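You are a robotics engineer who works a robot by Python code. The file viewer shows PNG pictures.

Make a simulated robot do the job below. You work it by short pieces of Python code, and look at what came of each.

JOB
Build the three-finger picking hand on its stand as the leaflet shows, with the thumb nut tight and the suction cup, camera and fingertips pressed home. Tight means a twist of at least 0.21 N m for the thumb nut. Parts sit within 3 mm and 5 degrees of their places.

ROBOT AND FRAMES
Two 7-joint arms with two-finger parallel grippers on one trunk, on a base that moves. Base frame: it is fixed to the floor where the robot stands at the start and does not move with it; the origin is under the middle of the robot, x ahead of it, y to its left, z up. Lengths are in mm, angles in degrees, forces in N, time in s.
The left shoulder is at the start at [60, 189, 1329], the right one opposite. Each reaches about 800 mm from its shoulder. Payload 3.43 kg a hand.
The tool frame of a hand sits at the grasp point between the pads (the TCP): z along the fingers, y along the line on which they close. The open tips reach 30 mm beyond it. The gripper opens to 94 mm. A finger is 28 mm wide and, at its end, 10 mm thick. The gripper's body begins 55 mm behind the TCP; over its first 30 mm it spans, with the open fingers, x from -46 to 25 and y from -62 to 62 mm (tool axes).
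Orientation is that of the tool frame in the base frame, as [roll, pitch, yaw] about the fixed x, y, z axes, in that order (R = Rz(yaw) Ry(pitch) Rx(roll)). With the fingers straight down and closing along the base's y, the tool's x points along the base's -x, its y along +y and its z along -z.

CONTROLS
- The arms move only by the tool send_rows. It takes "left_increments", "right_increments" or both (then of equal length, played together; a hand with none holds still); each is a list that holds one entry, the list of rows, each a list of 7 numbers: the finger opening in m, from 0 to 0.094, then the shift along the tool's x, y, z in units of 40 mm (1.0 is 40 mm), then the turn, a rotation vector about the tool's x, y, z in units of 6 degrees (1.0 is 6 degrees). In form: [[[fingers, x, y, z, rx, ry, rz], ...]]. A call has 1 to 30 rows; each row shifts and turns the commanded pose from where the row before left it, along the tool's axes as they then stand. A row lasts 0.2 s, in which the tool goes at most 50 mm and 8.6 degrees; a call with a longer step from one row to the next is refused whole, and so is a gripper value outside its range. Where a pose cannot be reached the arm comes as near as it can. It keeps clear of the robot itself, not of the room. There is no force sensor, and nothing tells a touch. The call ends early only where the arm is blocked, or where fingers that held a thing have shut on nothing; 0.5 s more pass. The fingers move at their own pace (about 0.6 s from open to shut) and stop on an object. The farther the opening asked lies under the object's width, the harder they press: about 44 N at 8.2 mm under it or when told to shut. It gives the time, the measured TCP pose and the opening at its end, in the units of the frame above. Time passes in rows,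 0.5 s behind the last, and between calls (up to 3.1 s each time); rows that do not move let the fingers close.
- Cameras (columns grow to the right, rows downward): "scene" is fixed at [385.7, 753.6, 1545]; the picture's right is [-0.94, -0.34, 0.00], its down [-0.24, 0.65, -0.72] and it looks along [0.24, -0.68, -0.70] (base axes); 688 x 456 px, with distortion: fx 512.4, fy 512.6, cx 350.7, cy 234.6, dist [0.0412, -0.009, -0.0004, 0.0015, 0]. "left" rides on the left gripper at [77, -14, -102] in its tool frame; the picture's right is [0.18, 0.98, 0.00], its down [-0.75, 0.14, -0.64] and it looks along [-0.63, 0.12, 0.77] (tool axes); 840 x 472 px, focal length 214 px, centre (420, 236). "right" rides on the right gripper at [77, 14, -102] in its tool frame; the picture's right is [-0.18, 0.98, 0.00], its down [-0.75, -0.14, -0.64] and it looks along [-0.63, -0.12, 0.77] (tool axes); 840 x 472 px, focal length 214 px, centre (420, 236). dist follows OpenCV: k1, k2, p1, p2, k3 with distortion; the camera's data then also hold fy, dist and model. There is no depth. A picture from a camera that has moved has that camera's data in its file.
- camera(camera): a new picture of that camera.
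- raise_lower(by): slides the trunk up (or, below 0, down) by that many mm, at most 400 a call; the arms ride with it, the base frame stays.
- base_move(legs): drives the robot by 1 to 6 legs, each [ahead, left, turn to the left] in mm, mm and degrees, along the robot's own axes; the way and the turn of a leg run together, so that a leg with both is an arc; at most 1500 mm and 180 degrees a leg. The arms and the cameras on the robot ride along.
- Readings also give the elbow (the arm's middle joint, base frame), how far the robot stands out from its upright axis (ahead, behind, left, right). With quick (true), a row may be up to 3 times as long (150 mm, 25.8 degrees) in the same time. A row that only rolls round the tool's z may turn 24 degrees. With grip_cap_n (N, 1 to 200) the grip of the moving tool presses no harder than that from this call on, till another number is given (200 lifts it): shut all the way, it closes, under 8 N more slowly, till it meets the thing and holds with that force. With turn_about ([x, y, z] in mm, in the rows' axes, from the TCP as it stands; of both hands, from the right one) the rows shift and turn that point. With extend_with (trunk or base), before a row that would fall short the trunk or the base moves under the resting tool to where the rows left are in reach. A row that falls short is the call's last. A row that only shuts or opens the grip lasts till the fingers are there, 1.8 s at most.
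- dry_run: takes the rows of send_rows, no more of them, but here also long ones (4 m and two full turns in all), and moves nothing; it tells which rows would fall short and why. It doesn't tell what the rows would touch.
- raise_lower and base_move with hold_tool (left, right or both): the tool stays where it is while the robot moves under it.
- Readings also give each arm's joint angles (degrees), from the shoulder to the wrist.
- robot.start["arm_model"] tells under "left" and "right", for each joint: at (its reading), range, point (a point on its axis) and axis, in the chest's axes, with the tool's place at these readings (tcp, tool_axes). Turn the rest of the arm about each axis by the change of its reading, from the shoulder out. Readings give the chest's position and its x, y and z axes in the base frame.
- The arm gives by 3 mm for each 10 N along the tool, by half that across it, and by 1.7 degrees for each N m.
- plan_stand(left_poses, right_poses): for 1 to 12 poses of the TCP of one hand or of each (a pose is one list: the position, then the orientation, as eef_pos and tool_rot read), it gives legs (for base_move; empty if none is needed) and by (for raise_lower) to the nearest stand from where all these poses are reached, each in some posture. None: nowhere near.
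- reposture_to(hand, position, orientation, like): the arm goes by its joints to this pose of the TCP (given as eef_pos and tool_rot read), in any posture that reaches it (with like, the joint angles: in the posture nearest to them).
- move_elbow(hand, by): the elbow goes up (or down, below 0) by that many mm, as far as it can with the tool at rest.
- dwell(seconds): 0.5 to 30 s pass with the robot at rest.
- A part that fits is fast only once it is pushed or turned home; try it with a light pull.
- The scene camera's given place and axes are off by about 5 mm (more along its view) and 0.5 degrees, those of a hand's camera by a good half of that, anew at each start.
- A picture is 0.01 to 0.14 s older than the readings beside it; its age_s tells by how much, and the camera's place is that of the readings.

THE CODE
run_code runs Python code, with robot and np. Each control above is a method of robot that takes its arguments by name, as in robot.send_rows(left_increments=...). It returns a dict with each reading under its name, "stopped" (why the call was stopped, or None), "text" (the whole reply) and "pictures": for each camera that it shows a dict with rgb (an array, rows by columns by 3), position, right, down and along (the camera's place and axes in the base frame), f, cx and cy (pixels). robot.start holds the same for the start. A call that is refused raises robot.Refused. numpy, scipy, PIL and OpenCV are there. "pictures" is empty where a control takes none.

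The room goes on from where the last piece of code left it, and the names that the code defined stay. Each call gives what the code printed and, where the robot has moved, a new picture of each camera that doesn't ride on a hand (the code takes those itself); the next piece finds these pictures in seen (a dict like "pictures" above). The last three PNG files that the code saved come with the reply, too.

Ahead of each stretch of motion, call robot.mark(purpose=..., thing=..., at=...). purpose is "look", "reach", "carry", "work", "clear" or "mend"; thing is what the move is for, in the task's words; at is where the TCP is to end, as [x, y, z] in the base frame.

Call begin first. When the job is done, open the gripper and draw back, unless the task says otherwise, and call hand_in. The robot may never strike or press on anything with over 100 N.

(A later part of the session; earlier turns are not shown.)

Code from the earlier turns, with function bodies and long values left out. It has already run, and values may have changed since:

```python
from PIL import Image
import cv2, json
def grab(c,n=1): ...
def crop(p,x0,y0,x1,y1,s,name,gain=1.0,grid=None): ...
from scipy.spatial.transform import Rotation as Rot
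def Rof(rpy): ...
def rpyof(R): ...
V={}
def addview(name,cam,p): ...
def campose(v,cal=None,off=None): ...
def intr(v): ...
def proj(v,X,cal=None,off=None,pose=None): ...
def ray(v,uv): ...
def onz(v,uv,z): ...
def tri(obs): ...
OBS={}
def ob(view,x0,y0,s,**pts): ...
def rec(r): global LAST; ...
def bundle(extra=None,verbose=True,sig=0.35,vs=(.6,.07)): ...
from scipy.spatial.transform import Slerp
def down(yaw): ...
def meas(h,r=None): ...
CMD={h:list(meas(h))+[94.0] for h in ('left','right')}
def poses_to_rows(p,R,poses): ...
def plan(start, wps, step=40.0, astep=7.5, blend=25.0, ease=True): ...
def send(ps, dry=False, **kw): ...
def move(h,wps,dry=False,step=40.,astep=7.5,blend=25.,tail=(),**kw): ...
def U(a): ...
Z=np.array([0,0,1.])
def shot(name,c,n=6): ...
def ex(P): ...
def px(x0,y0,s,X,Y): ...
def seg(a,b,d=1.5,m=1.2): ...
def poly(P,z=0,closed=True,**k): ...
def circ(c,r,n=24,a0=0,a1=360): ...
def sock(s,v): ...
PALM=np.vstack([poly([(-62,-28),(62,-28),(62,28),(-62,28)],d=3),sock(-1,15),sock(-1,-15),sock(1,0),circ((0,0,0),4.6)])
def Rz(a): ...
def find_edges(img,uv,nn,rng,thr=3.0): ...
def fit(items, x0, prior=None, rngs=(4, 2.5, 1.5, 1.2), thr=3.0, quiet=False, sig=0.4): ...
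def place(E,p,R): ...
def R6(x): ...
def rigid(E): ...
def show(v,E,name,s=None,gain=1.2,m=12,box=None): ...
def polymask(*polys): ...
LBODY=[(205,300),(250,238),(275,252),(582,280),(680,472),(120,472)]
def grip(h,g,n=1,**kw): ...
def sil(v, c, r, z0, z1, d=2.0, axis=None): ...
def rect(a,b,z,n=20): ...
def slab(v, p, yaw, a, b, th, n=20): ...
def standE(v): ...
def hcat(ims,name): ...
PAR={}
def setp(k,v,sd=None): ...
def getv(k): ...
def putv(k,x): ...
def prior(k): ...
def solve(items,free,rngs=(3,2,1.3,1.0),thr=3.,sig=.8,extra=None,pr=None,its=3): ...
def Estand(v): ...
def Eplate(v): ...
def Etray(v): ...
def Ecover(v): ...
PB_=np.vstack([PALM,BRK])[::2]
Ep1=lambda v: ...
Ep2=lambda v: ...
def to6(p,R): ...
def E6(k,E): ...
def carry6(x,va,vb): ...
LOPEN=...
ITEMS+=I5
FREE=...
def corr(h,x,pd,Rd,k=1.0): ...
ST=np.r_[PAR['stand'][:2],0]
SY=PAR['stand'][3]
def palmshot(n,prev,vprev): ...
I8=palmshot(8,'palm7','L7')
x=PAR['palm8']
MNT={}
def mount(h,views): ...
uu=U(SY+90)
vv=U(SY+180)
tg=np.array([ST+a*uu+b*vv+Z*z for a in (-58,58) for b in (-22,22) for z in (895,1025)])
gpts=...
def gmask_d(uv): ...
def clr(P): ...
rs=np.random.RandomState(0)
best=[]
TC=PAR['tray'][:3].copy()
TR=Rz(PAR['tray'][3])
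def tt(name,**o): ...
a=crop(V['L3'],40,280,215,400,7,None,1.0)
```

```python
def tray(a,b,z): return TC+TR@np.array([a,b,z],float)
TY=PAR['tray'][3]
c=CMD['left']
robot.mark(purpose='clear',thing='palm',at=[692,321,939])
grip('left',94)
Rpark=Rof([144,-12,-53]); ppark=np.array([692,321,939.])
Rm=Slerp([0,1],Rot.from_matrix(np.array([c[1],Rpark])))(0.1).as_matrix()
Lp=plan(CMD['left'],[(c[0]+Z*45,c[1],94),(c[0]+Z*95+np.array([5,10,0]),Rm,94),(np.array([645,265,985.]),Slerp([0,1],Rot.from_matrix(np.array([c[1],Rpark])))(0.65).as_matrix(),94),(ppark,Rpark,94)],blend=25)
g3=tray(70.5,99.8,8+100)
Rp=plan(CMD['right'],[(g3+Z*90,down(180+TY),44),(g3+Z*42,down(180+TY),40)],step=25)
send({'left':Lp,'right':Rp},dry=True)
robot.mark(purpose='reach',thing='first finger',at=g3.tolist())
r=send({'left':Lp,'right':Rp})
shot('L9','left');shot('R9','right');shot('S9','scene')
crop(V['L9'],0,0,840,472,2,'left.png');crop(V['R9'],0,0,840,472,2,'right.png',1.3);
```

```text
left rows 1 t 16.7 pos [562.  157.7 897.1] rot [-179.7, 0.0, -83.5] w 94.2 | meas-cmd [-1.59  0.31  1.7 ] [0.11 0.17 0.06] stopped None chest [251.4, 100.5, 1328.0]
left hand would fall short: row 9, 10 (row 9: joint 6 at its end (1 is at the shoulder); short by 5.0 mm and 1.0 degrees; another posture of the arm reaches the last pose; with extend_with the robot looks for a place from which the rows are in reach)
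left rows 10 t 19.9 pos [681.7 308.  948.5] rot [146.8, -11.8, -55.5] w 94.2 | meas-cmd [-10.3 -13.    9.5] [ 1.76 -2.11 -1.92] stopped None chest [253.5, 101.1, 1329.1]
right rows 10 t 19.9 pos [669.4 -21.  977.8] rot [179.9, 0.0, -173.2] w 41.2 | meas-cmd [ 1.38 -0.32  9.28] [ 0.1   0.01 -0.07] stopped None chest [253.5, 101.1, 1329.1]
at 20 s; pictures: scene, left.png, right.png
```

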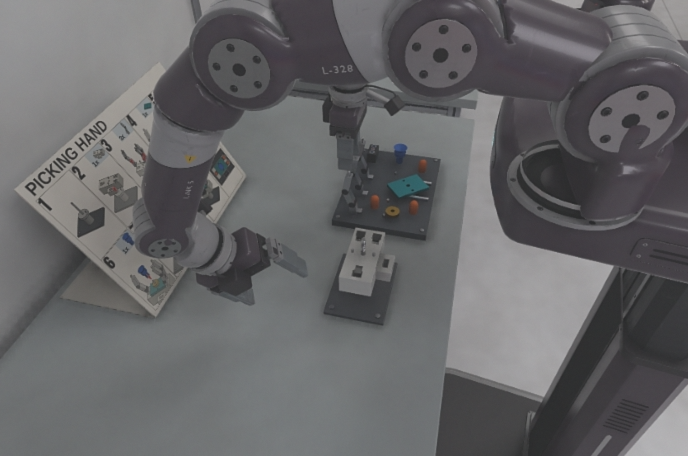

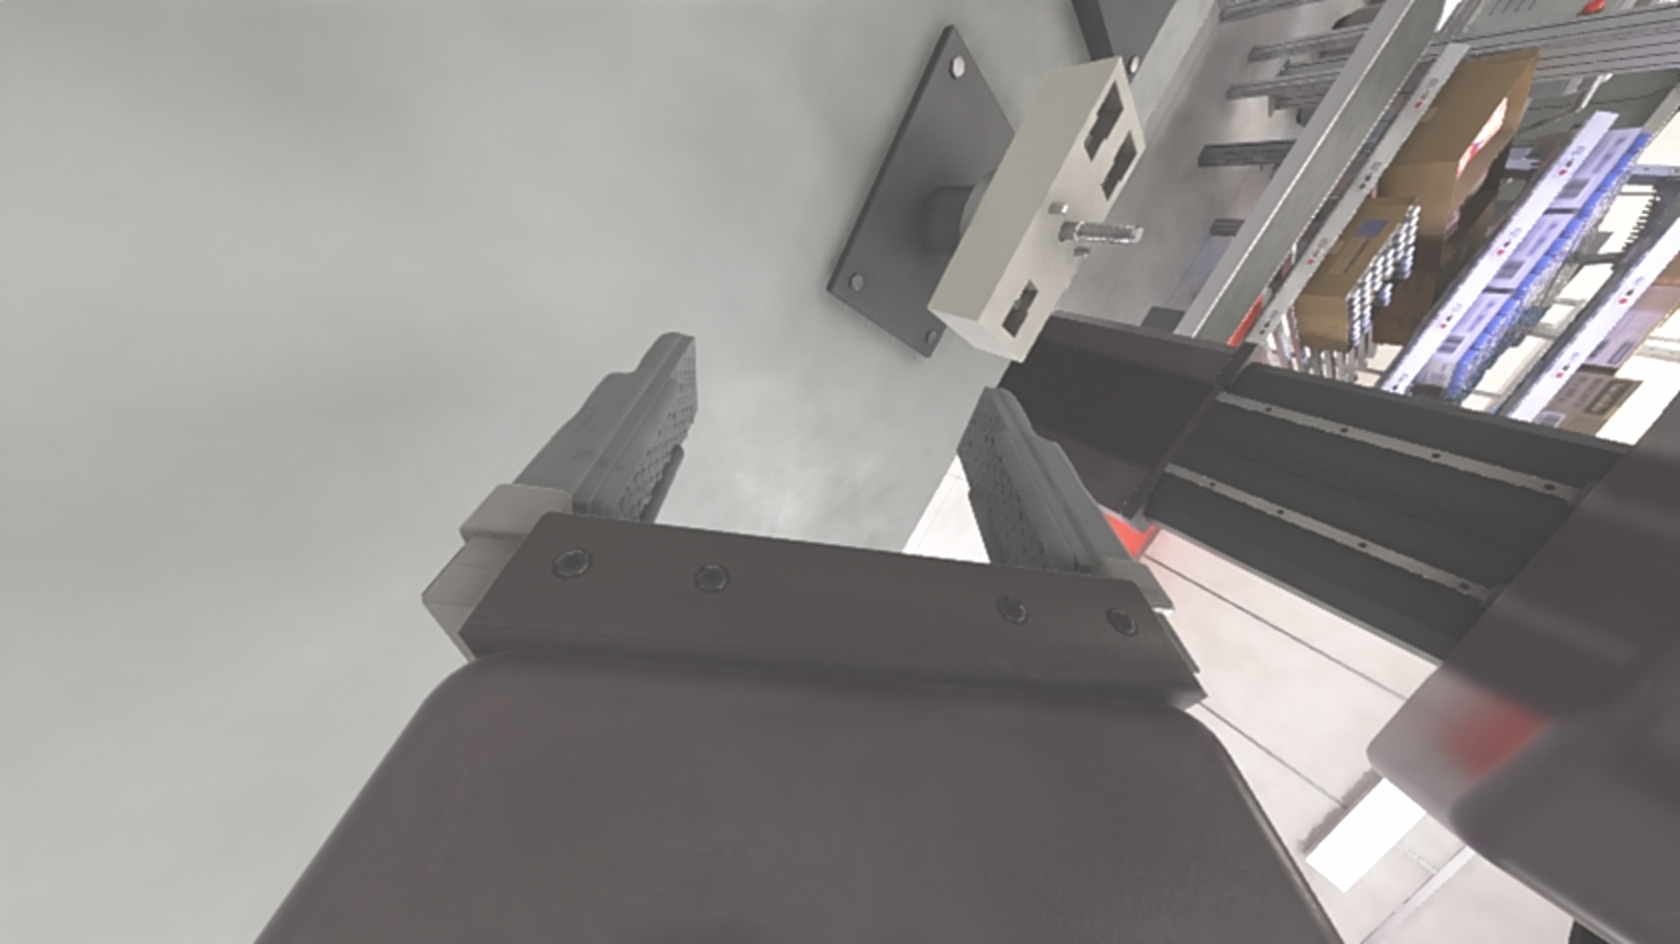

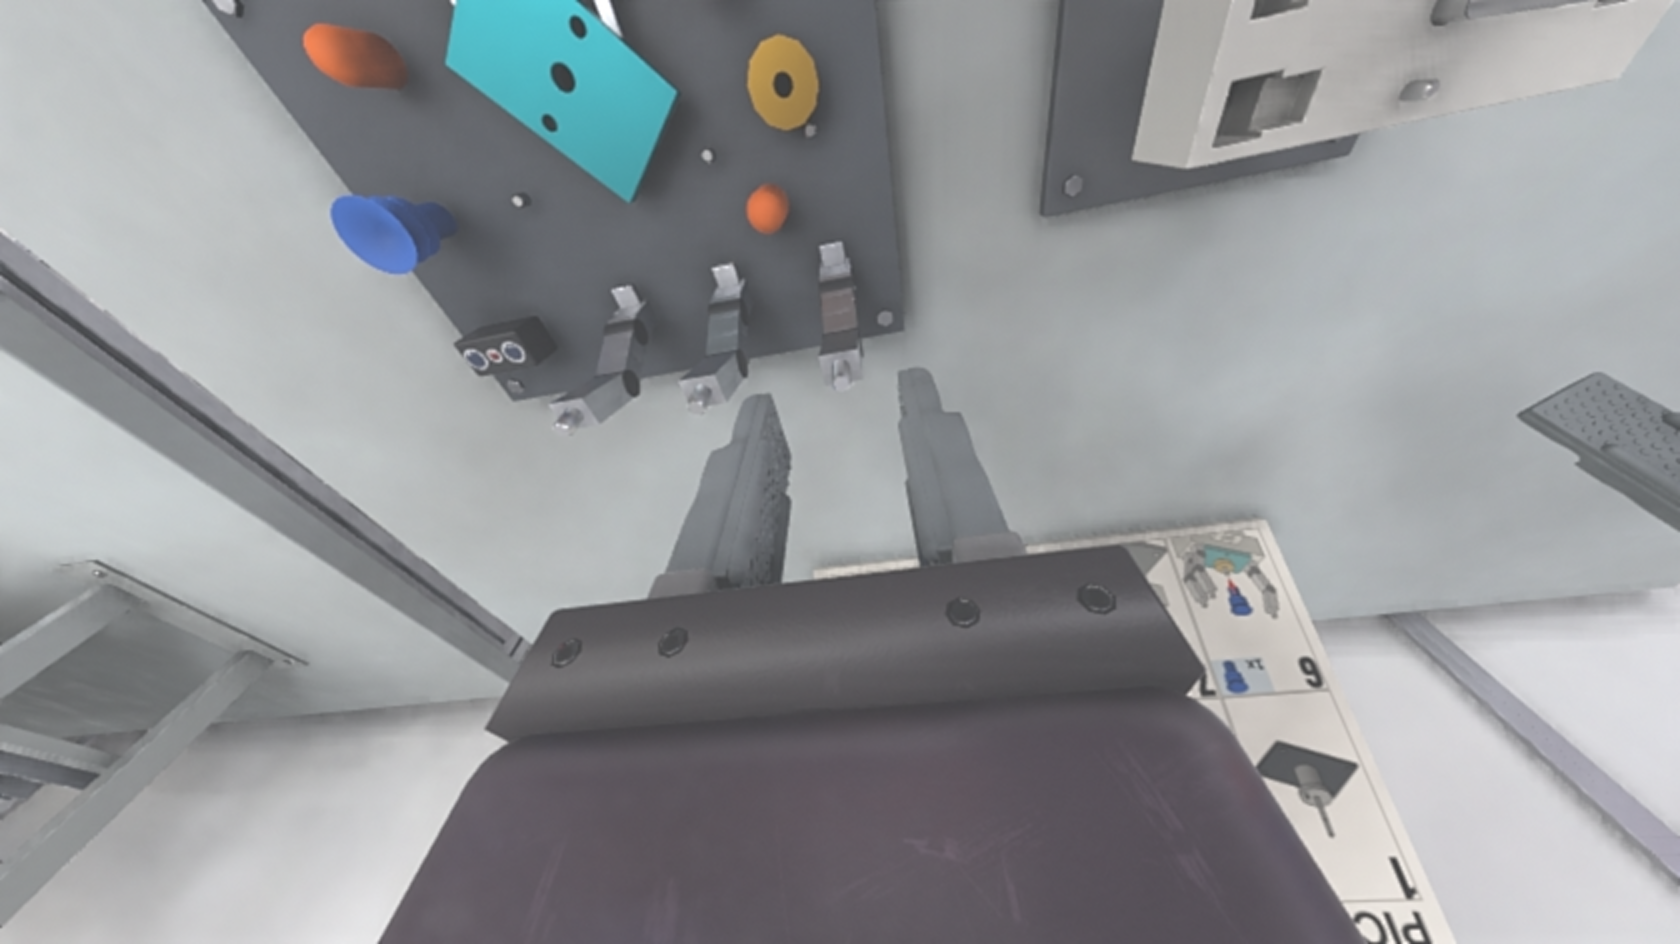

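```python
print(r['text'][:400]); print([k for k in r.keys()])
CMD['right']=list(Rp[8]); CMD['left']=list(meas('left'))+[94.]
print(meas('right')[0]-CMD['right'][0])
_send=send
def send(ps,dry=False,**kw):
    n=max(len(v) for v in ps.values())
    a={h+'_increments':[poses_to_rows(CMD[h][0],CMD[h][1],(list(v)+[v[-1]]*(n-len(v)))[:30])] for h,v in ps.items()}
    t=robot.dry_run(**a)['text']
    if dry: print(t); return
    if 'every row is in reach' not in t: raise RuntimeError(t)
    return _send(ps,False,**kw)
setp('palm',[574.94,159.98,898.0,96.8])
def boxE(v,p,R,a,b,h,n=14):
    # visible bottom and upright edges of a box whose top centre is p
    C,_=campose(v); c=R.T@(C-p); E=rect(a,b,-h,n); keep=np.repeat([c[1]>b+15,c[1]<-b-15,c[0]>a+15,c[0]<-a-15],n)
    E[~keep,2]=0
    return place(E,p,R)
Epalm=lambda v: np.vstack([place(PALM[::2],PAR['palm'][:3],Rz(PAR['palm'][3])),boxE(v,PAR['palm'][:3],Rz(PAR['palm'][3]),62,28,36)])
I9=[('L9',Epalm,polymask([(520,100),(575,108),(575,125),(520,132)])),('L9',Eplate,polymask([(460,150),(500,70),(530,30),(600,30),(520,190)])),
    ('R9',Epalm,None),('R9',Eplate,polymask([(560,85),(575,0),(840,0),(840,45),(690,70)])),('R9',Etray,polymask([(222,165),(440,160),(440,230),(222,230)],[(160,90),(230,90),(230,142),(160,142)])),('R9',Ecover,None),('S9',Epalm,None)]
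solve(I9,['palm','v:L9','v:R9'],rngs=(4,2.5,1.5))
I8=[('L8',E6('palm8',PB_),polymask(LBODY,[(380,210),(412,210),(412,280),(380,280)])),('L8',Eplate,lambda uv: uv[:,1]<74+(uv[:,0]-362)*0.2),I8[-1]]
ITEMS+=I9+I8; FREE+=['palm','palm8','v:L8','v:L9','v:R9']
solve(ITEMS,FREE,rngs=(1.5,1.0),pr=['cal:scene','cal:left','cal:right','stand','tray','cover','palm','palm8','v:L9','v:R9'])
mount('left',['L2','L3','L5','L8','L9']); mount('right',['R5','R9'])
crop(V['R9'],265,110,525,300,7,'a.png',1.4,10);
```

```text
t: 19.9
left_eef_pos: [681.7, 308.0, 948.5]
left_tool_rot: [146.8, -11.8, -55.5]
left_gripper_width: 94.2
left_joint angles: [14.1, 73.8, 12.0, 69.9, 25.1, 55.8, 86.8]
left_elbow: [614.7, 366.8, 1352.2]
left hand out of reach, approached as far as the arm can: row 9 (row 9: joint 6 at its end (1 is at the shoulder); short by 5.0 mm and 1.0 degrees)
right_eef_pos: [669.4, -21.0, 977.8]
right_tool_r
['stopped', 'text', 't', 'left_eef_pos', 'left_tool_rot', 'left_gripper_width', 'left_joint angles', 'left_elbow', 'left hand out of reach, approached as far as the arm can', 'right_eef_pos', 'right_tool_rot', 'right_gripper_width', 'right_joint angles', 'right_elbow', "left joints allow a turn about the tool's z of", "right joints allow a turn about the tool's z of", 'trunk travel left (down, up)', 'robot x, y, heading', 'stands out', 'chest position', 'chest axes', 'pictures']
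[ 1.38 -0.32  1.2 ]
palm [574.96 160.13 898.44  96.95] sd [0.11 0.13 0.14 0.09]
v:L9 [-0.02 -1.23 -0.39  0.11  0.04 -0.01] sd [0.32 0.33 0.33 0.06 0.06 0.06]
v:R9 [ 1.58  0.56  0.05 -0.02  0.08  0.07] sd [0.23 0.22 0.2  0.06 0.04 0.03]
L9:180/0.14 L9:87/0.05 R9:92/0.26 R9:54/0.16 R9:29/0.18 R9:61/0.13 S9:199/0.15
cal:scene [ 2.36 -3.62 -2.21 -0.14  0.04 -0.37] sd [1.39 1.47 1.23 0.08 0.09 0.08]
cal:left [ 0.86  0.37  2.98 -0.27  0.05  0.04] sd [0.46 0.87 0.85 0.07 0.07 0.08]
cal:right [-0.71 -0.96 -0.87  0.11  0.03 -0.03] sd [0.62 0.89 1.04 0.08 0.07 0.08]
stand [574.84 160.03 809.16   6.91   5.25 861.75  27.57] sd [0.39 0.43 1.13 0.11 0.35 1.14 0.1 ]
tray [ 609.44 -127.99  818.75    6.88   99.92  135.17   15.54] sd [0.65 0.57 1.29 0.1  0.2  0.3  0.72]
cover [ 568.46 -129.79  834.67   47.18   38.95   26.25    0.07] sd [0.64 0.57 1.2  0.21 0.14 0.14 0.47]
palm [574.43 160.31 898.35  96.95] sd [0.4  0.46 1.11 0.13]
palm8 [574.44 160.1  898.23   0.25  -0.47  96.75] sd [0.42 0.46 1.16 0.33 0.32 0.15]
v:L9 [-0.16 -0.65 -0.01  0.05  0.02 -0.01] sd [0.52 0.44 0.46 0.07 0.07 0.07]
v:R9 [ 1.09  0.36 -0.01 -0.02  0.07  0.06] sd [0.41 0.41 0.41 0.07 0.05 0.05]
S0:118/0.09 S0:99/0.09 S0:73/0.09 S0:192/0.10 L0:112/0.12 L0:65/0.10 L0:62/0.16 R0:110/0.08 R0:87/0.07 R0:71/0.15 R0:169/0.14 L1:108/0.14 L1:56/0.12 L1:28/0.08 L1:150/0.14 R1:101/0.10 R1:118/0.08 R1:74/0.16 R1:171/0.15 L2:178/0.13 L3:155/0.13 S2:175/0.10 L5:152/0.18 L5:40/0.10 R5:92/0.15 R5:116/0.07 R5:73/0.15 R5:59/0.10 S5:77/0.18 L9:179/0.14 L9:86/0.05 R9:92/0.26 R9:54/0.16 R9:29/0.14 R9:61/0.09 S9:197/0.15 L8:126/0.17 L8:36/0.10 S8:71/0.14
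left [  74.99  -13.1  -102.24] [0.21 0.66 0.65]
right [ 80.41  14.95 -99.6 ] [0.08 0.11 0.14]
at 20 s; pictures: a.png
```

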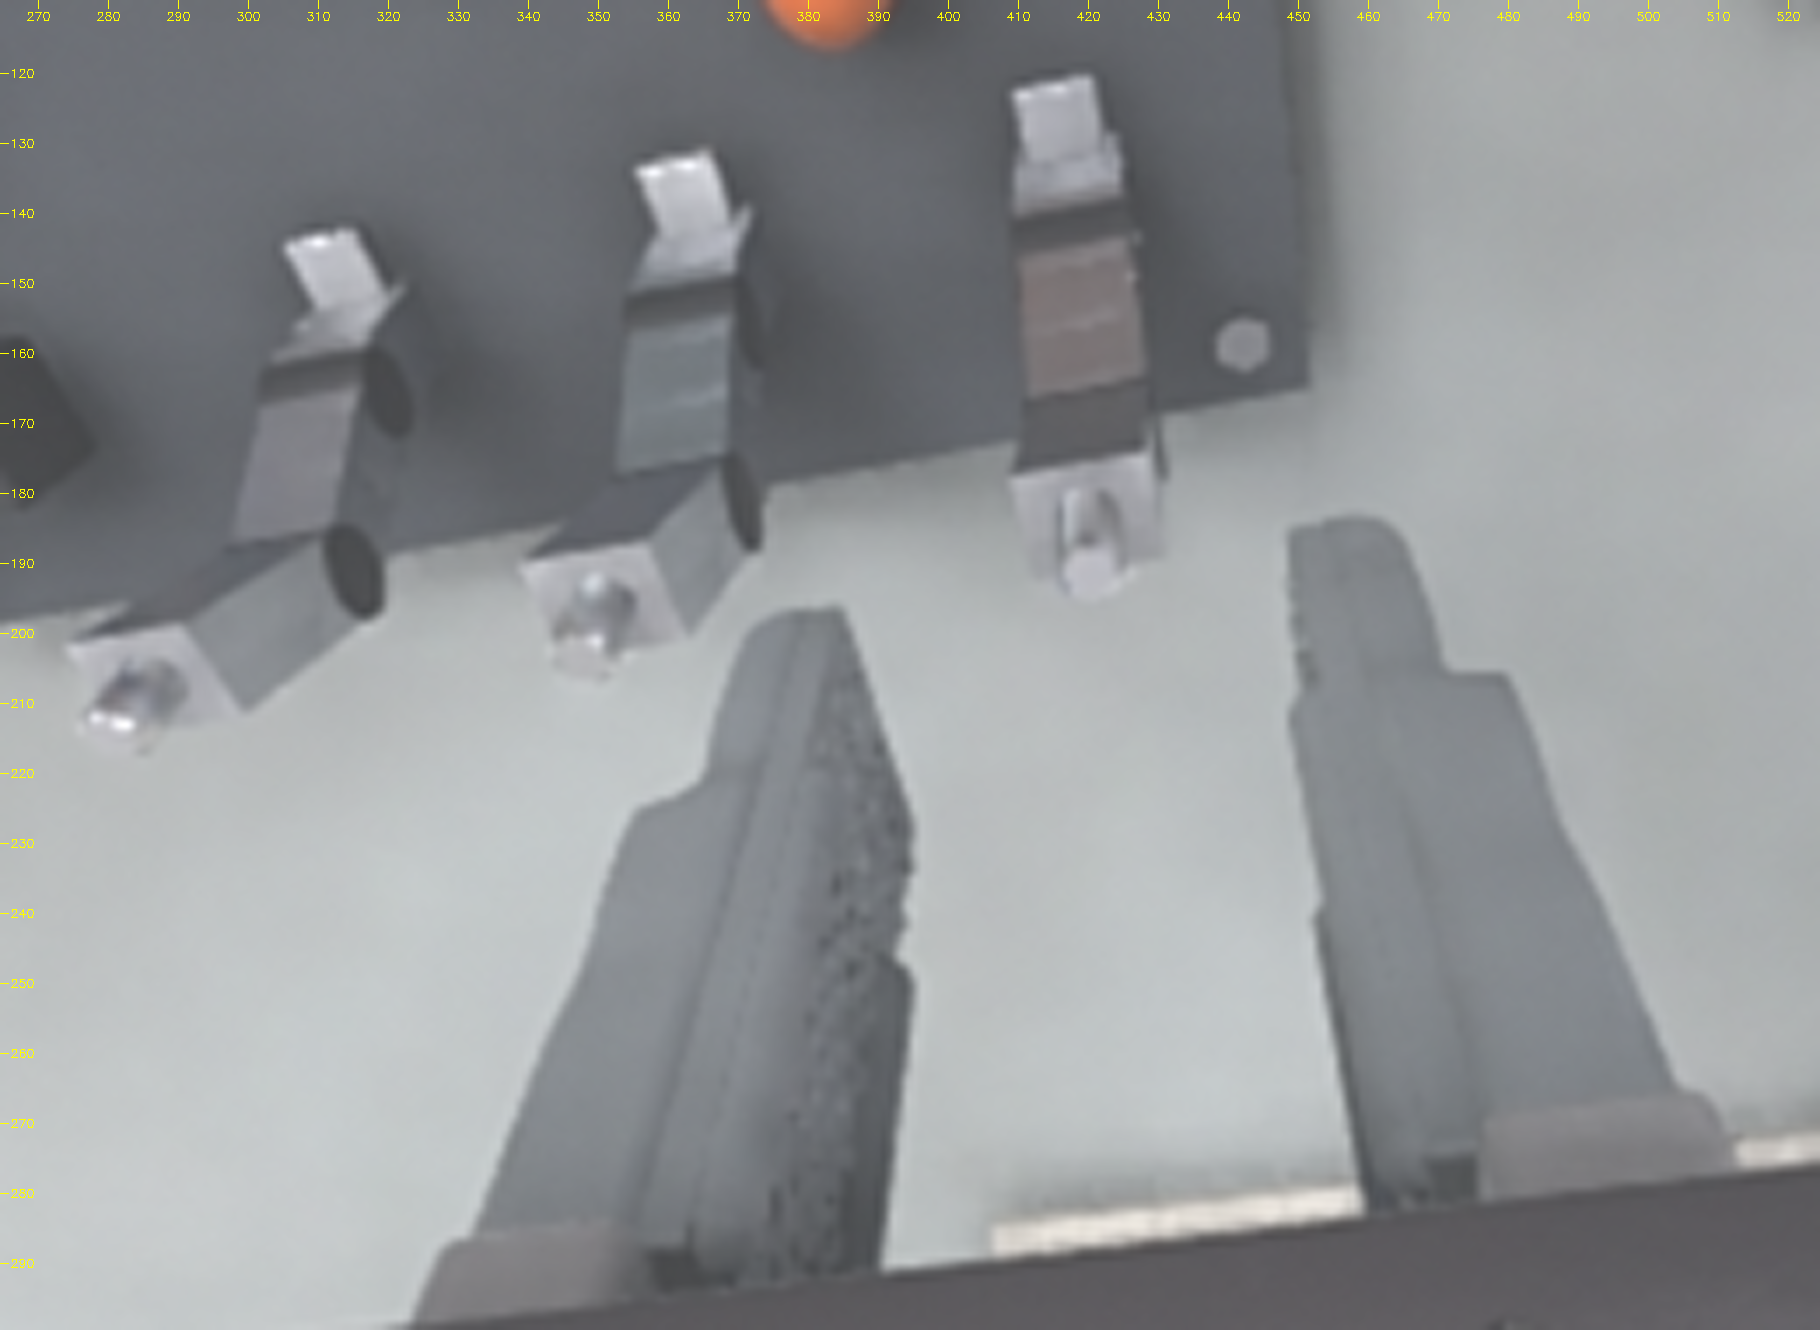

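```python
from scipy.spatial import ConvexHull
def boxp(x,y,z): return np.array([[a,b,c] for a in x for b in y for c in z],float)
def cylp(c,r,z0,z1,n=16,r1=None):
    a=np.linspace(0,2*np.pi,n,endpoint=False); r1=r if r1 is None else r1
    return np.vstack([np.c_[c[0]+q*np.cos(a),c[1]+q*np.sin(a),np.full(n,z)] for q,z in ((r,z0),(r1,z1))])
def hidden(C,P,solids,grow=-0.25):
    hid=np.zeros(len(P),bool); D=P-C
    for S in solids:
        eq=ConvexHull(S).equations; num=-(eq[:,:3]@C+eq[:,3]-grow); den=D@eq[:,:3].T
        with np.errstate(divide='ignore',invalid='ignore'): t=num[None]/den
        t0=np.where(den<0,t,-np.inf).max(1); t1=np.where(den>0,t,np.inf).min(1)
        hid|=(np.maximum(t0,0)<np.minimum(t1,1))
    return hid
def tf(S,p,R): return [s@R.T+p for s in S]
def vis(v,fn,own=None,other=None,mk=None):
    def m(uv):
        C,_=campose(v); P=fn(v)[:,:3]; ok=np.ones(len(P),bool)
        if own: ok&=~hidden(C,P,own())
        if other: ok&=~hidden(C,P,other(),1.2)
        if mk: ok&=mk(uv)
        return ok
    return (v,fn,m)
def segn(a,b,n,m=.12):
    a=np.array(a,float);b=np.array(b,float);t=np.linspace(m,1-m,n)[:,None]; return np.c_[a+t*(b-a),np.tile((b-a)/np.linalg.norm(b-a),(n,1))]
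# shape: toe length, z1, a2, z2, a3, z3, knuckle r, knuckle half length, peg r, peg top, toe half width
setp('fs',[18.5,18,16,53,10,88,7.3,8.5,3.5,100,6],[1,3,2,3,2,2,1,.5,.5,2,.5])
def fingerS():
    t,z1,a2,z2,a3,z3,rk,hk,rp,z4,tw=PAR['fs']
    sec=lambda a,z: boxp((a-7,a+7),(-8,8),(z,))
    kn=lambda a,z: cylp((a,z),rk,-hk,hk)[:,[0,2,1]]
    return [boxp((-t,-7),(-tw,tw),(-5,0)),boxp((-7,7),(-8,8),(-20,z1)),np.vstack([sec(0,z1),sec(a2,z2)]),np.vstack([sec(a2,z2),sec(a3,z3)]),kn(0,z1),kn(a2,z2),cylp((a3,0),rp,z3,z4)]
def silL(c,ctr,r,z0,z1,n):
    w=c[:2]-np.array(ctr); D=np.linalg.norm(w); a=np.arctan2(w[1],w[0]); b=np.arccos(min(1,r/D))
    return np.vstack([np.c_[np.full(n,ctr[0]+r*np.cos(a+s*b)),np.full(n,ctr[1]+r*np.sin(a+s*b)),np.linspace(z0,z1,n),np.tile([0,0,1.],(n,1))] for s in (1,-1)])
def fingerE(c,zb=-20):
    t,z1,a2,z2,a3,z3,rk,hk,rp,z4,tw=PAR['fs']; E=[]
    for s in (1,-1):
        E+=[segn((-t,s*tw,0),(-7,s*tw,0),6),segn((a3-7,s*8,z3),(a3+7,s*8,z3),6),segn((a3+s*7,-8,z3),(a3+s*7,8,z3),6)]
        if zb<=-20: E+=[segn((-7,s*8,zb),(7,s*8,zb),6),segn((s*7,-8,zb),(s*7,8,zb),6)]
        for q in (7,-7):
            E+=[segn((q,s*8,zb),(q,s*8,z1-4),12,.05),segn((q,s*8,z1),(q+a2,s*8,z2),10,.22),segn((q+a2,s*8,z2),(q+a3,s*8,z3),11,.08)[2:]]
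        for a,z in ((0,z1),(a2,z2)): E.append(circ((a,z,s*hk),rk,14)[:,[0,2,1,3,5,4]])
    E+=[segn((-t,-tw,0),(-t,tw,0),7),circ((a3,0,z4),rp,10),silL(c,(a3,0),rp,z3+2,z4-1,4)]
    return np.vstack(E)
def Efin(k,zb=-20):
    def fn(v):
        x=PAR[k]; R=R6(x); return place(fingerE(R.T@(campose(v)[0]-x[:3]),zb),x[:3],R)
    return fn
def Sfin(*ks): return lambda: sum([tf(fingerS(),PAR[k][:3],R6(PAR[k])) for k in ks],[])
TC=PAR['tray'][:3].copy(); TR=Rz(PAR['tray'][3]); TY=PAR['tray'][3]
for k,b in (('F1',-20),('F2',40),('F3',100)): setp(k,[*tray(60.5,b,8),0,0,TY],[2,2,1,.3,.3,.7])
IF=[vis(v,Efin(k,-7),Sfin('F1','F2','F3'),None,m) for k in ('F1','F2','F3') for v,m in (('R9',None),('L1',None),('S0',None),('R1',None))]
solve(IF,['fs','F1','F2','F3'],rngs=(2.5,1.5,1.0),its=2)
for k in ('F1','F2','F3'): print(TR.T@(PAR[k][:3]-TC))
def showI(items,v,s=None,gain=1.3,m=8,box=None):
    E=[]
    for it in items:
        if it[0]==v:
            e=it[1](v); uv=proj(v,e[:,:3]); E.append(e[it[2](uv)] if it[2] else e)
    return show(v,np.vstack(E),None,s,gain,m,box)
hcat([showI(IF,'R9',7),showI(IF,'S0',9,1.7)],'a.png'); hcat([showI(IF,'L1',8,1.1)],'b.png')
crop(V['R1'],235,170,625,380,5,'c.png',1.4,10);
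```

```text
fs [ 18.91  16.89  16.27  49.85   8.98  89.02   7.38   7.87   3.51 100.62   6.14] sd [0.16 0.37 0.2  0.37 0.28 0.34 0.13 0.12 0.11 0.37 0.12]
F1 [ 672.55 -140.5   826.34   -0.08    0.08    6.7 ] sd [0.16 0.2  0.32 0.18 0.2  0.42]
F2 [665.42 -81.13 826.13  -0.21   0.09   6.62] sd [0.16 0.15 0.31 0.15 0.19 0.42]
F3 [658.28 -21.32 826.32  -0.09   0.09   6.78] sd [0.16 0.11 0.29 0.13 0.19 0.39]
R9:137/0.17 L1:137/0.23 S0:134/0.20 R1:141/0.16 R9:145/0.21 L1:147/0.21 S0:126/0.22 R1:152/0.27 R9:154/0.23 L1:158/0.23 S0:153/0.23 R1:153/0.20
[ 61.16 -19.97   7.59]
[61.19 39.82  7.38]
[ 61.26 100.06   7.57]
at 20 s; pictures: a.png, b.png, c.png
```

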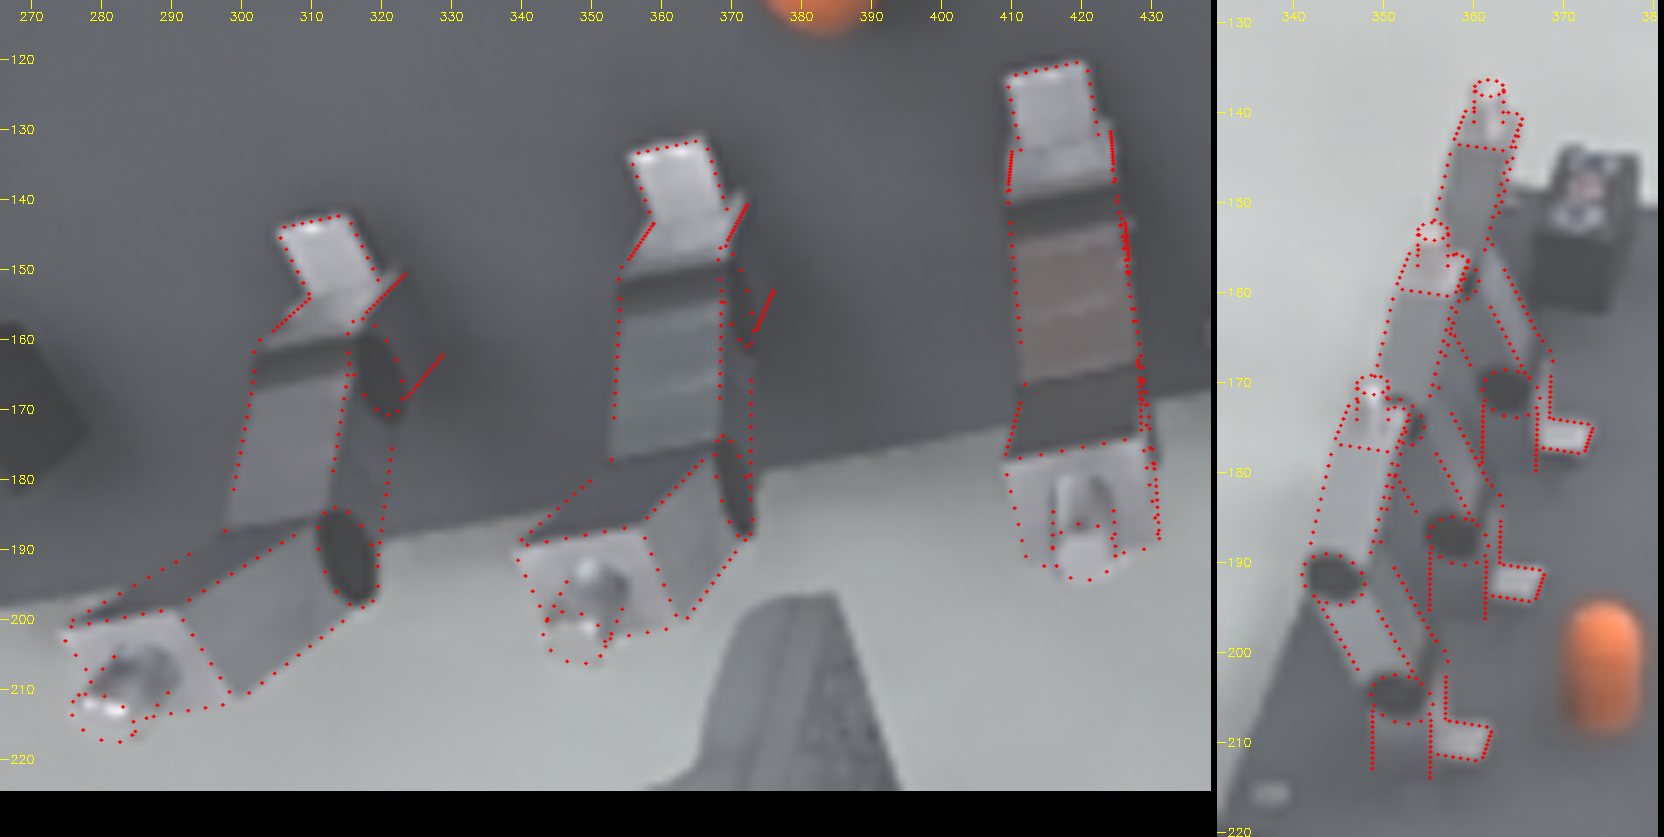

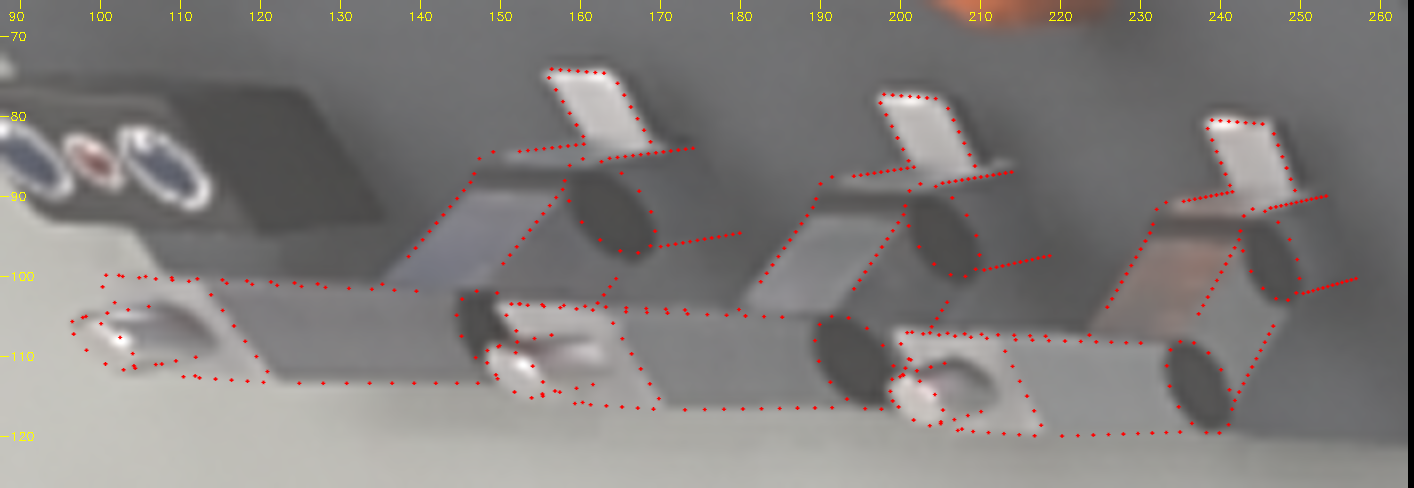

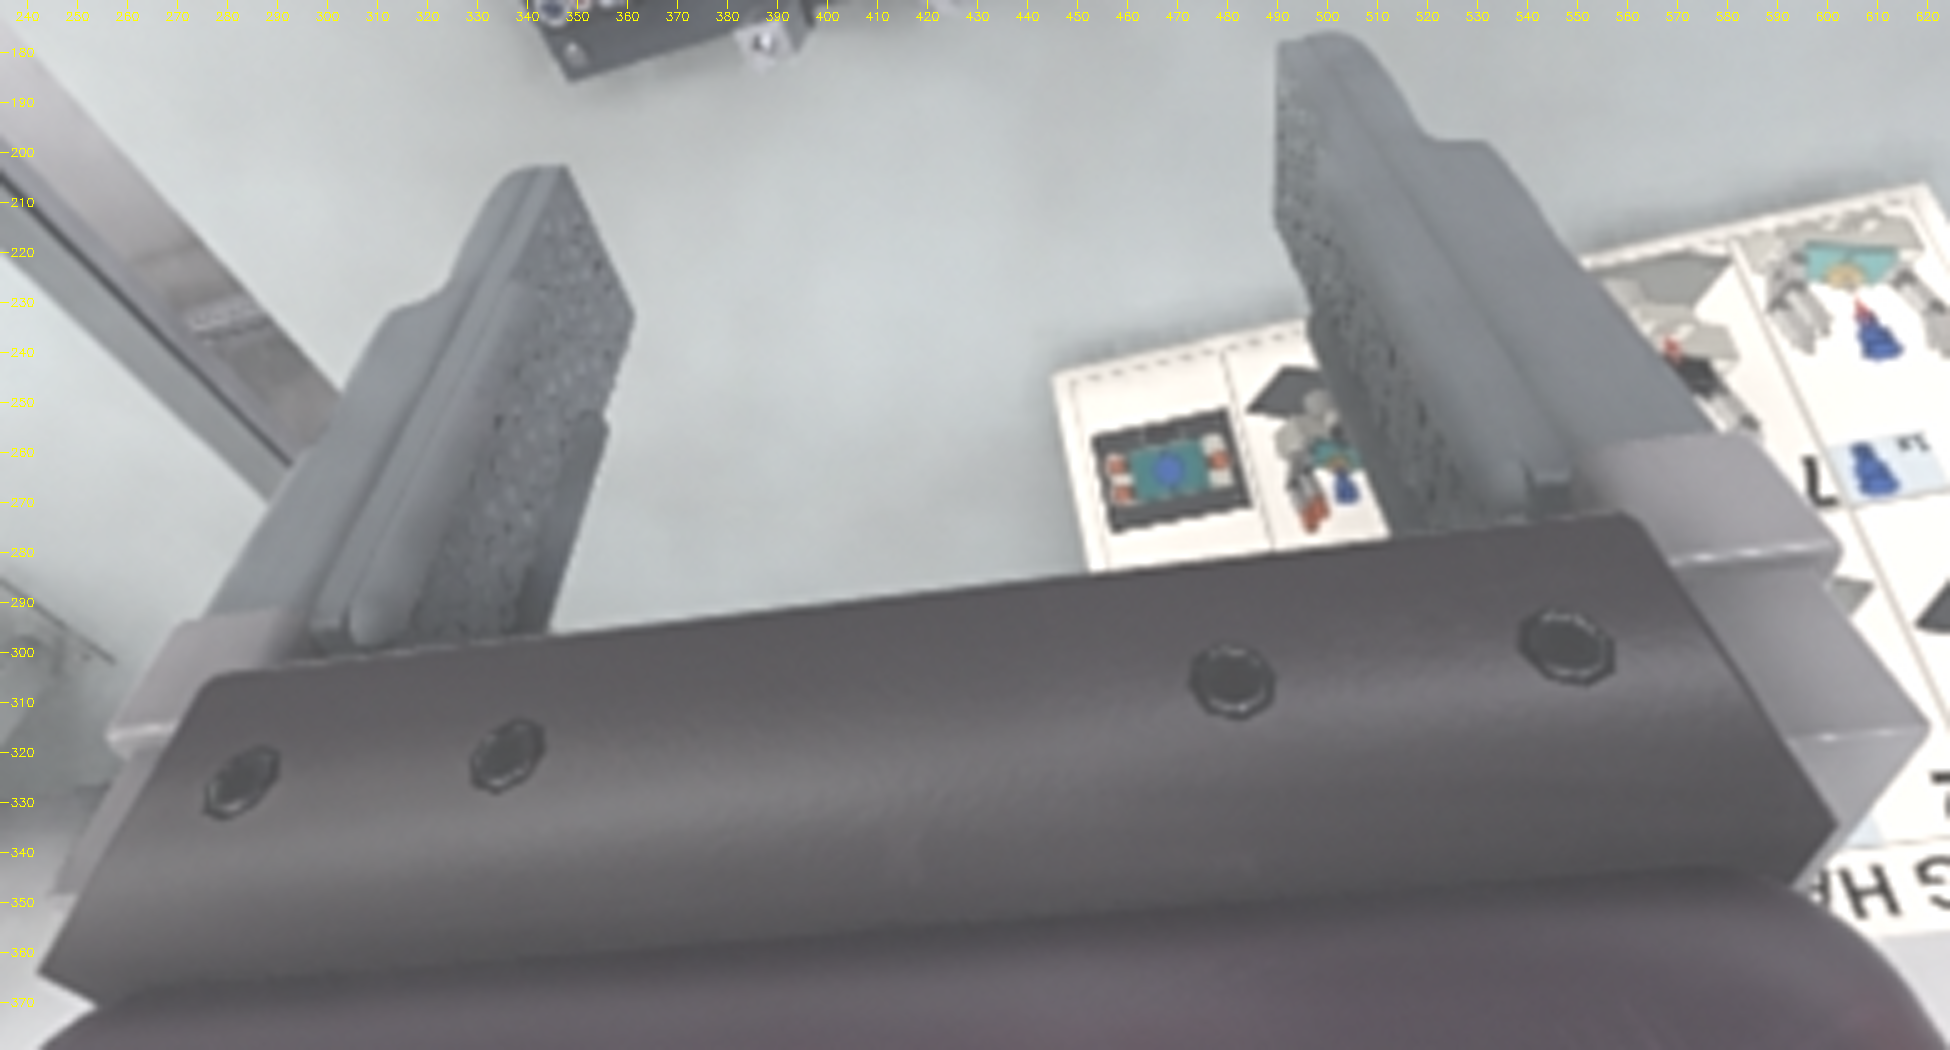

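```python
def tray_(h,uv):
    C,R=MNT[h]; return C,R@np.array([(uv[0]-419.5)/214,(uv[1]-235.5)/214,1])
def tri2(s,a,b):
    A=np.zeros((3,3));B=np.zeros(3)
    for uv,w in ((px(235,170,5,*a),94.4),(px(265,110,7,*b),41.2)):
        C,D=tray_('right',uv); C=C-np.array([0,s*w/2,0]); D/=np.linalg.norm(D); M=np.eye(3)-np.outer(D,D);A+=M;B+=M@C
    return np.linalg.solve(A,B)
print('tip front -',tri2(-1,(567,165),(841,606)))
print('tip back -',tri2(-1,(636,316),(915,826)))
print('tip front +',tri2(1,(1278,42),(1287,528)))
print('step -',tri2(-1,(388,311),(636,810)),'step +',tri2(1,(1488,141),(1507,675)))
print('stepin -',tri2(-1,(440,293),(703,783)),'+',tri2(1,(1427,137),(1445,671)))
print('backstep -',tri2(-1,(609,425),(914,980)))
print('car',tri2(-1,(174,625),(443,1245)),tri2(1,(1750,432),(1710,1097)))
def onx(uv,x):
    C,D=tray_('right',uv); return C+D*(x-C[0])/D[0]
for q in ((205,682),(1635,512),(38,972),(1838,826)): print('rail',onx(px(235,170,5,*q),25),onx(px(235,170,5,*q),27))
for q in ((1842,550),(1930,730),(108,730)): print('carriage',onx(px(235,170,5,*q),16))
print(rpyof(MNT['right'][1]))
# left gripper as the scene camera saw it at the start
p,R=meas('left',robot.start)
def ony(uv,y):
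    C,D=ray('S0',uv); C=R.T@(C-p); D=R.T@D; return C+D*(y-C[1])/D[1]
for n,q,y in (('rail',(151,637),46),('rail',(391,686),46),('box',(80,513),20),('box',(80,513),30),('tip',(117,992),55),('tip',(245,1018),55),('car',(172,740),64),('car',(328,767),64)):
    print(n,ony(px(460,40,6,*q),y))
crop(V['S2'],140,255,280,410,7,'a.png',2.2,10);
crop(V['S5'],325,140,420,265,8,'b.png',2.2,10);
```

```text
tip front - [13.15 -1.1  29.81]
tip back - [-13.32  -0.46  28.33]
tip front + [14.22  1.19 28.54]
step - [ 14.94 -13.72  -2.23] step + [14.99 14.77 -2.21]
stepin - [13.96 -9.12  1.51] + [12.4  11.13  3.9 ]
backstep - [-11.2    2.35   1.79]
car [ 16.02 -14.64 -45.79] [ 15.18  16.31 -45.08]
rail [ 25.   -45.58 -58.62] [ 27.  -43.4 -60.1]
rail [ 25.    47.22 -58.01] [ 27.    46.06 -59.51]
rail [ 25.   -45.52 -76.7 ] [ 27.   -43.33 -77.52]
rail [ 25.    47.02 -76.57] [ 27.    45.87 -77.4 ]
carriage [ 16.    62.66 -56.01]
carriage [ 16.    59.8  -68.13]
carriage [ 16.   -61.79 -55.43]
[-39.77   0.01 100.52]
rail [-23.11  46.   -57.42]
rail [ 24.89  46.   -57.01]
box [-44.24  20.   -66.84]
box [-43.42  30.   -72.9 ]
tip [-12.84  55.    28.35]
tip [14.97 55.   27.48]
car [-13.66  64.   -46.26]
car [ 17.06  64.   -47.43]
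at 20 s; pictures: a.png, b.png
```

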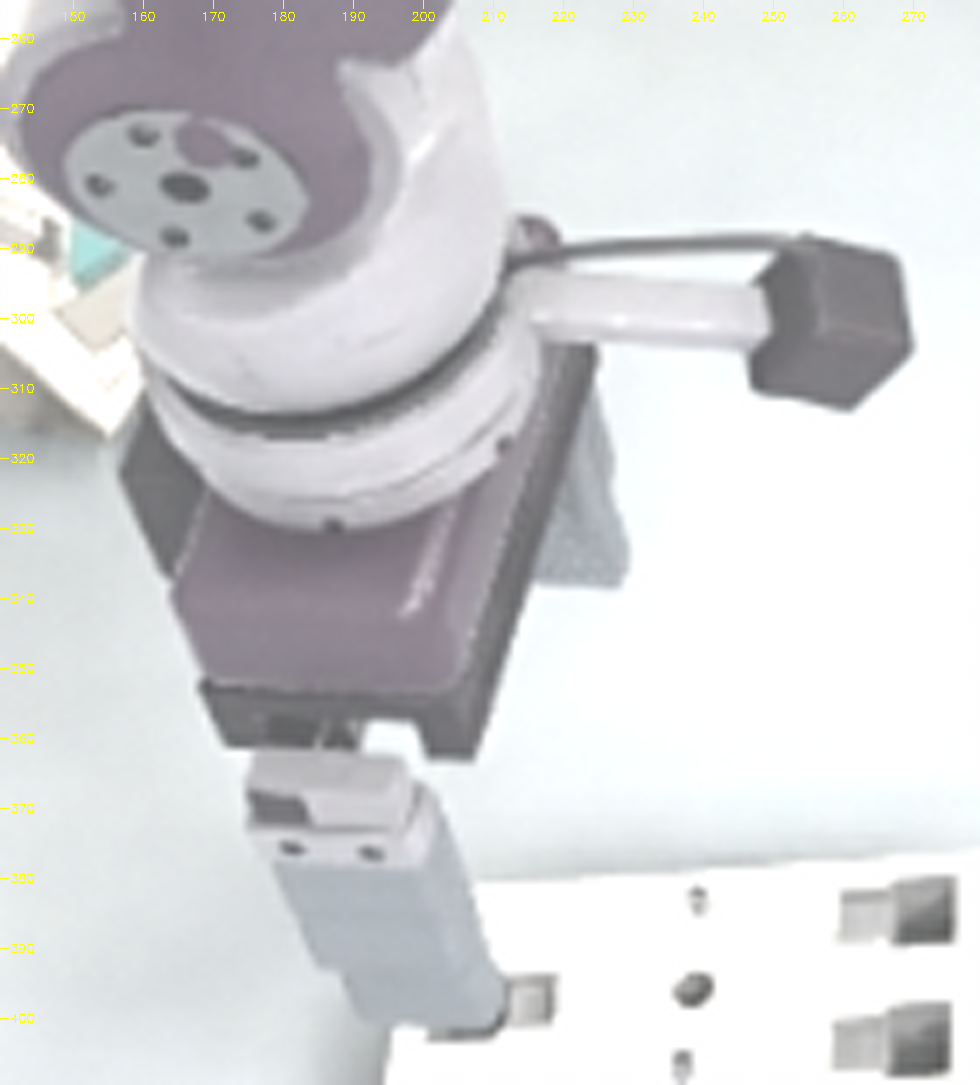

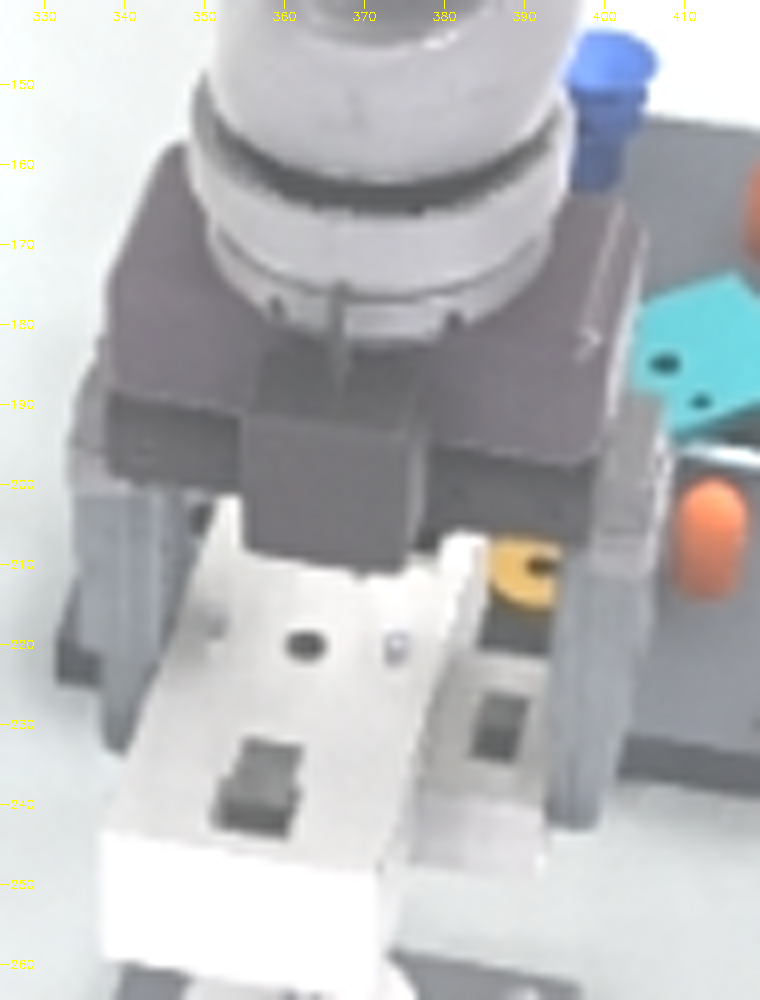

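```python
def toolvis(v):
    C,Rc=campose(v); h=V[v]['cam']; R=Rc@MNT[h][1].T; return C-R@MNT[h][0],R
BIAS={}
def setbias(v):
    h=V[v]['cam']; p,R=toolvis(v); c=V[v]['cmd'][h]; BIAS[h]=(p-c[0],R@c[1].T); print('bias',BIAS[h][0],np.degrees(Rot.from_matrix(BIAS[h][1]).as_rotvec()))
def W(p,R,g,h='right'): return (np.array(p)-BIAS[h][0],BIAS[h][1].T@R,g)
def gripS(w):
    S=[]
    for s in (1,-1):
        S+=[boxp((-14,14),(s*w/2,s*(w/2+10)),(0,30)),boxp((-14.5,14.5),(s*w/2,s*(w/2+15)),(-57,0))]
    return S+[boxp((-25,25),(-46.4,46.4),(-115,-57.5)),boxp((-46,-25),(-14,14),(-105,-65)),boxp((66,102),(-2,34),(-130,-90)),cylp((0,0),33,-200,-115)]
setbias('R9')
def fgrasp(k):
    x=PAR[k]; return x[:3]+Rz(TY)@np.array([10,0,95.])
g=fgrasp('F3'); Rg=down(180+TY)
robot.mark(purpose='reach',thing='first finger',at=g.tolist())
move('right',[W(g+Z*35,Rg,36),W(g,Rg,32)],step=25)
shot('R10','right'); crop(V['R10'],0,0,840,472,2,'right.png',1.3);
def Sgrip(v):
    def f():
        p,R=toolvis(v); return tf(gripS(V[v]['read'][V[v]['cam']+'_gripper_width']),p,R)
    return f
def Sgripc(v): return lambda: Sgrip(v)()[:5]
I10=[vis('R10',Efin(k,-7),Sfin('F1','F2','F3'),Sgripc('R10')) for k in ('F1','F2','F3')]+[vis('R10',Etray,None,lambda:Sgripc('R10')()+Sfin('F1','F2','F3')()),('R10',Ecover,None)]
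solve(I10,['v:R10'],rngs=(3,2,1.2)); setbias('R10'); print(Rz(TY).T@(toolvis('R10')[0]-g))
```

```text
bias [ 1.55 -0.37  9.2 ] [ 0.13 -0.03 -0.07]
right rows 4 t 21.1 pos [665.5 -19.  912.9] rot [180.0, -0.3, -173.3] w 33.1 | meas-cmd [-1.15  0.75  0.78] [ 0.1   0.26 -0.25] stopped None chest [253.6, 101.3, 1329.1]
v:R10 [-0.09 -2.22 -0.66  0.04  0.04  0.07] sd [0.14 0.17 0.16 0.05 0.05 0.03]
R10:141/0.24 R10:150/0.25 R10:157/0.33 R10:44/0.11 R10:54/0.19
bias [ 0.42 -0.53  1.92] [ 0.17  0.18 -0.19]
[-1.15 -0.02 -7.28]
at 21 s; pictures: scene, right.png
```

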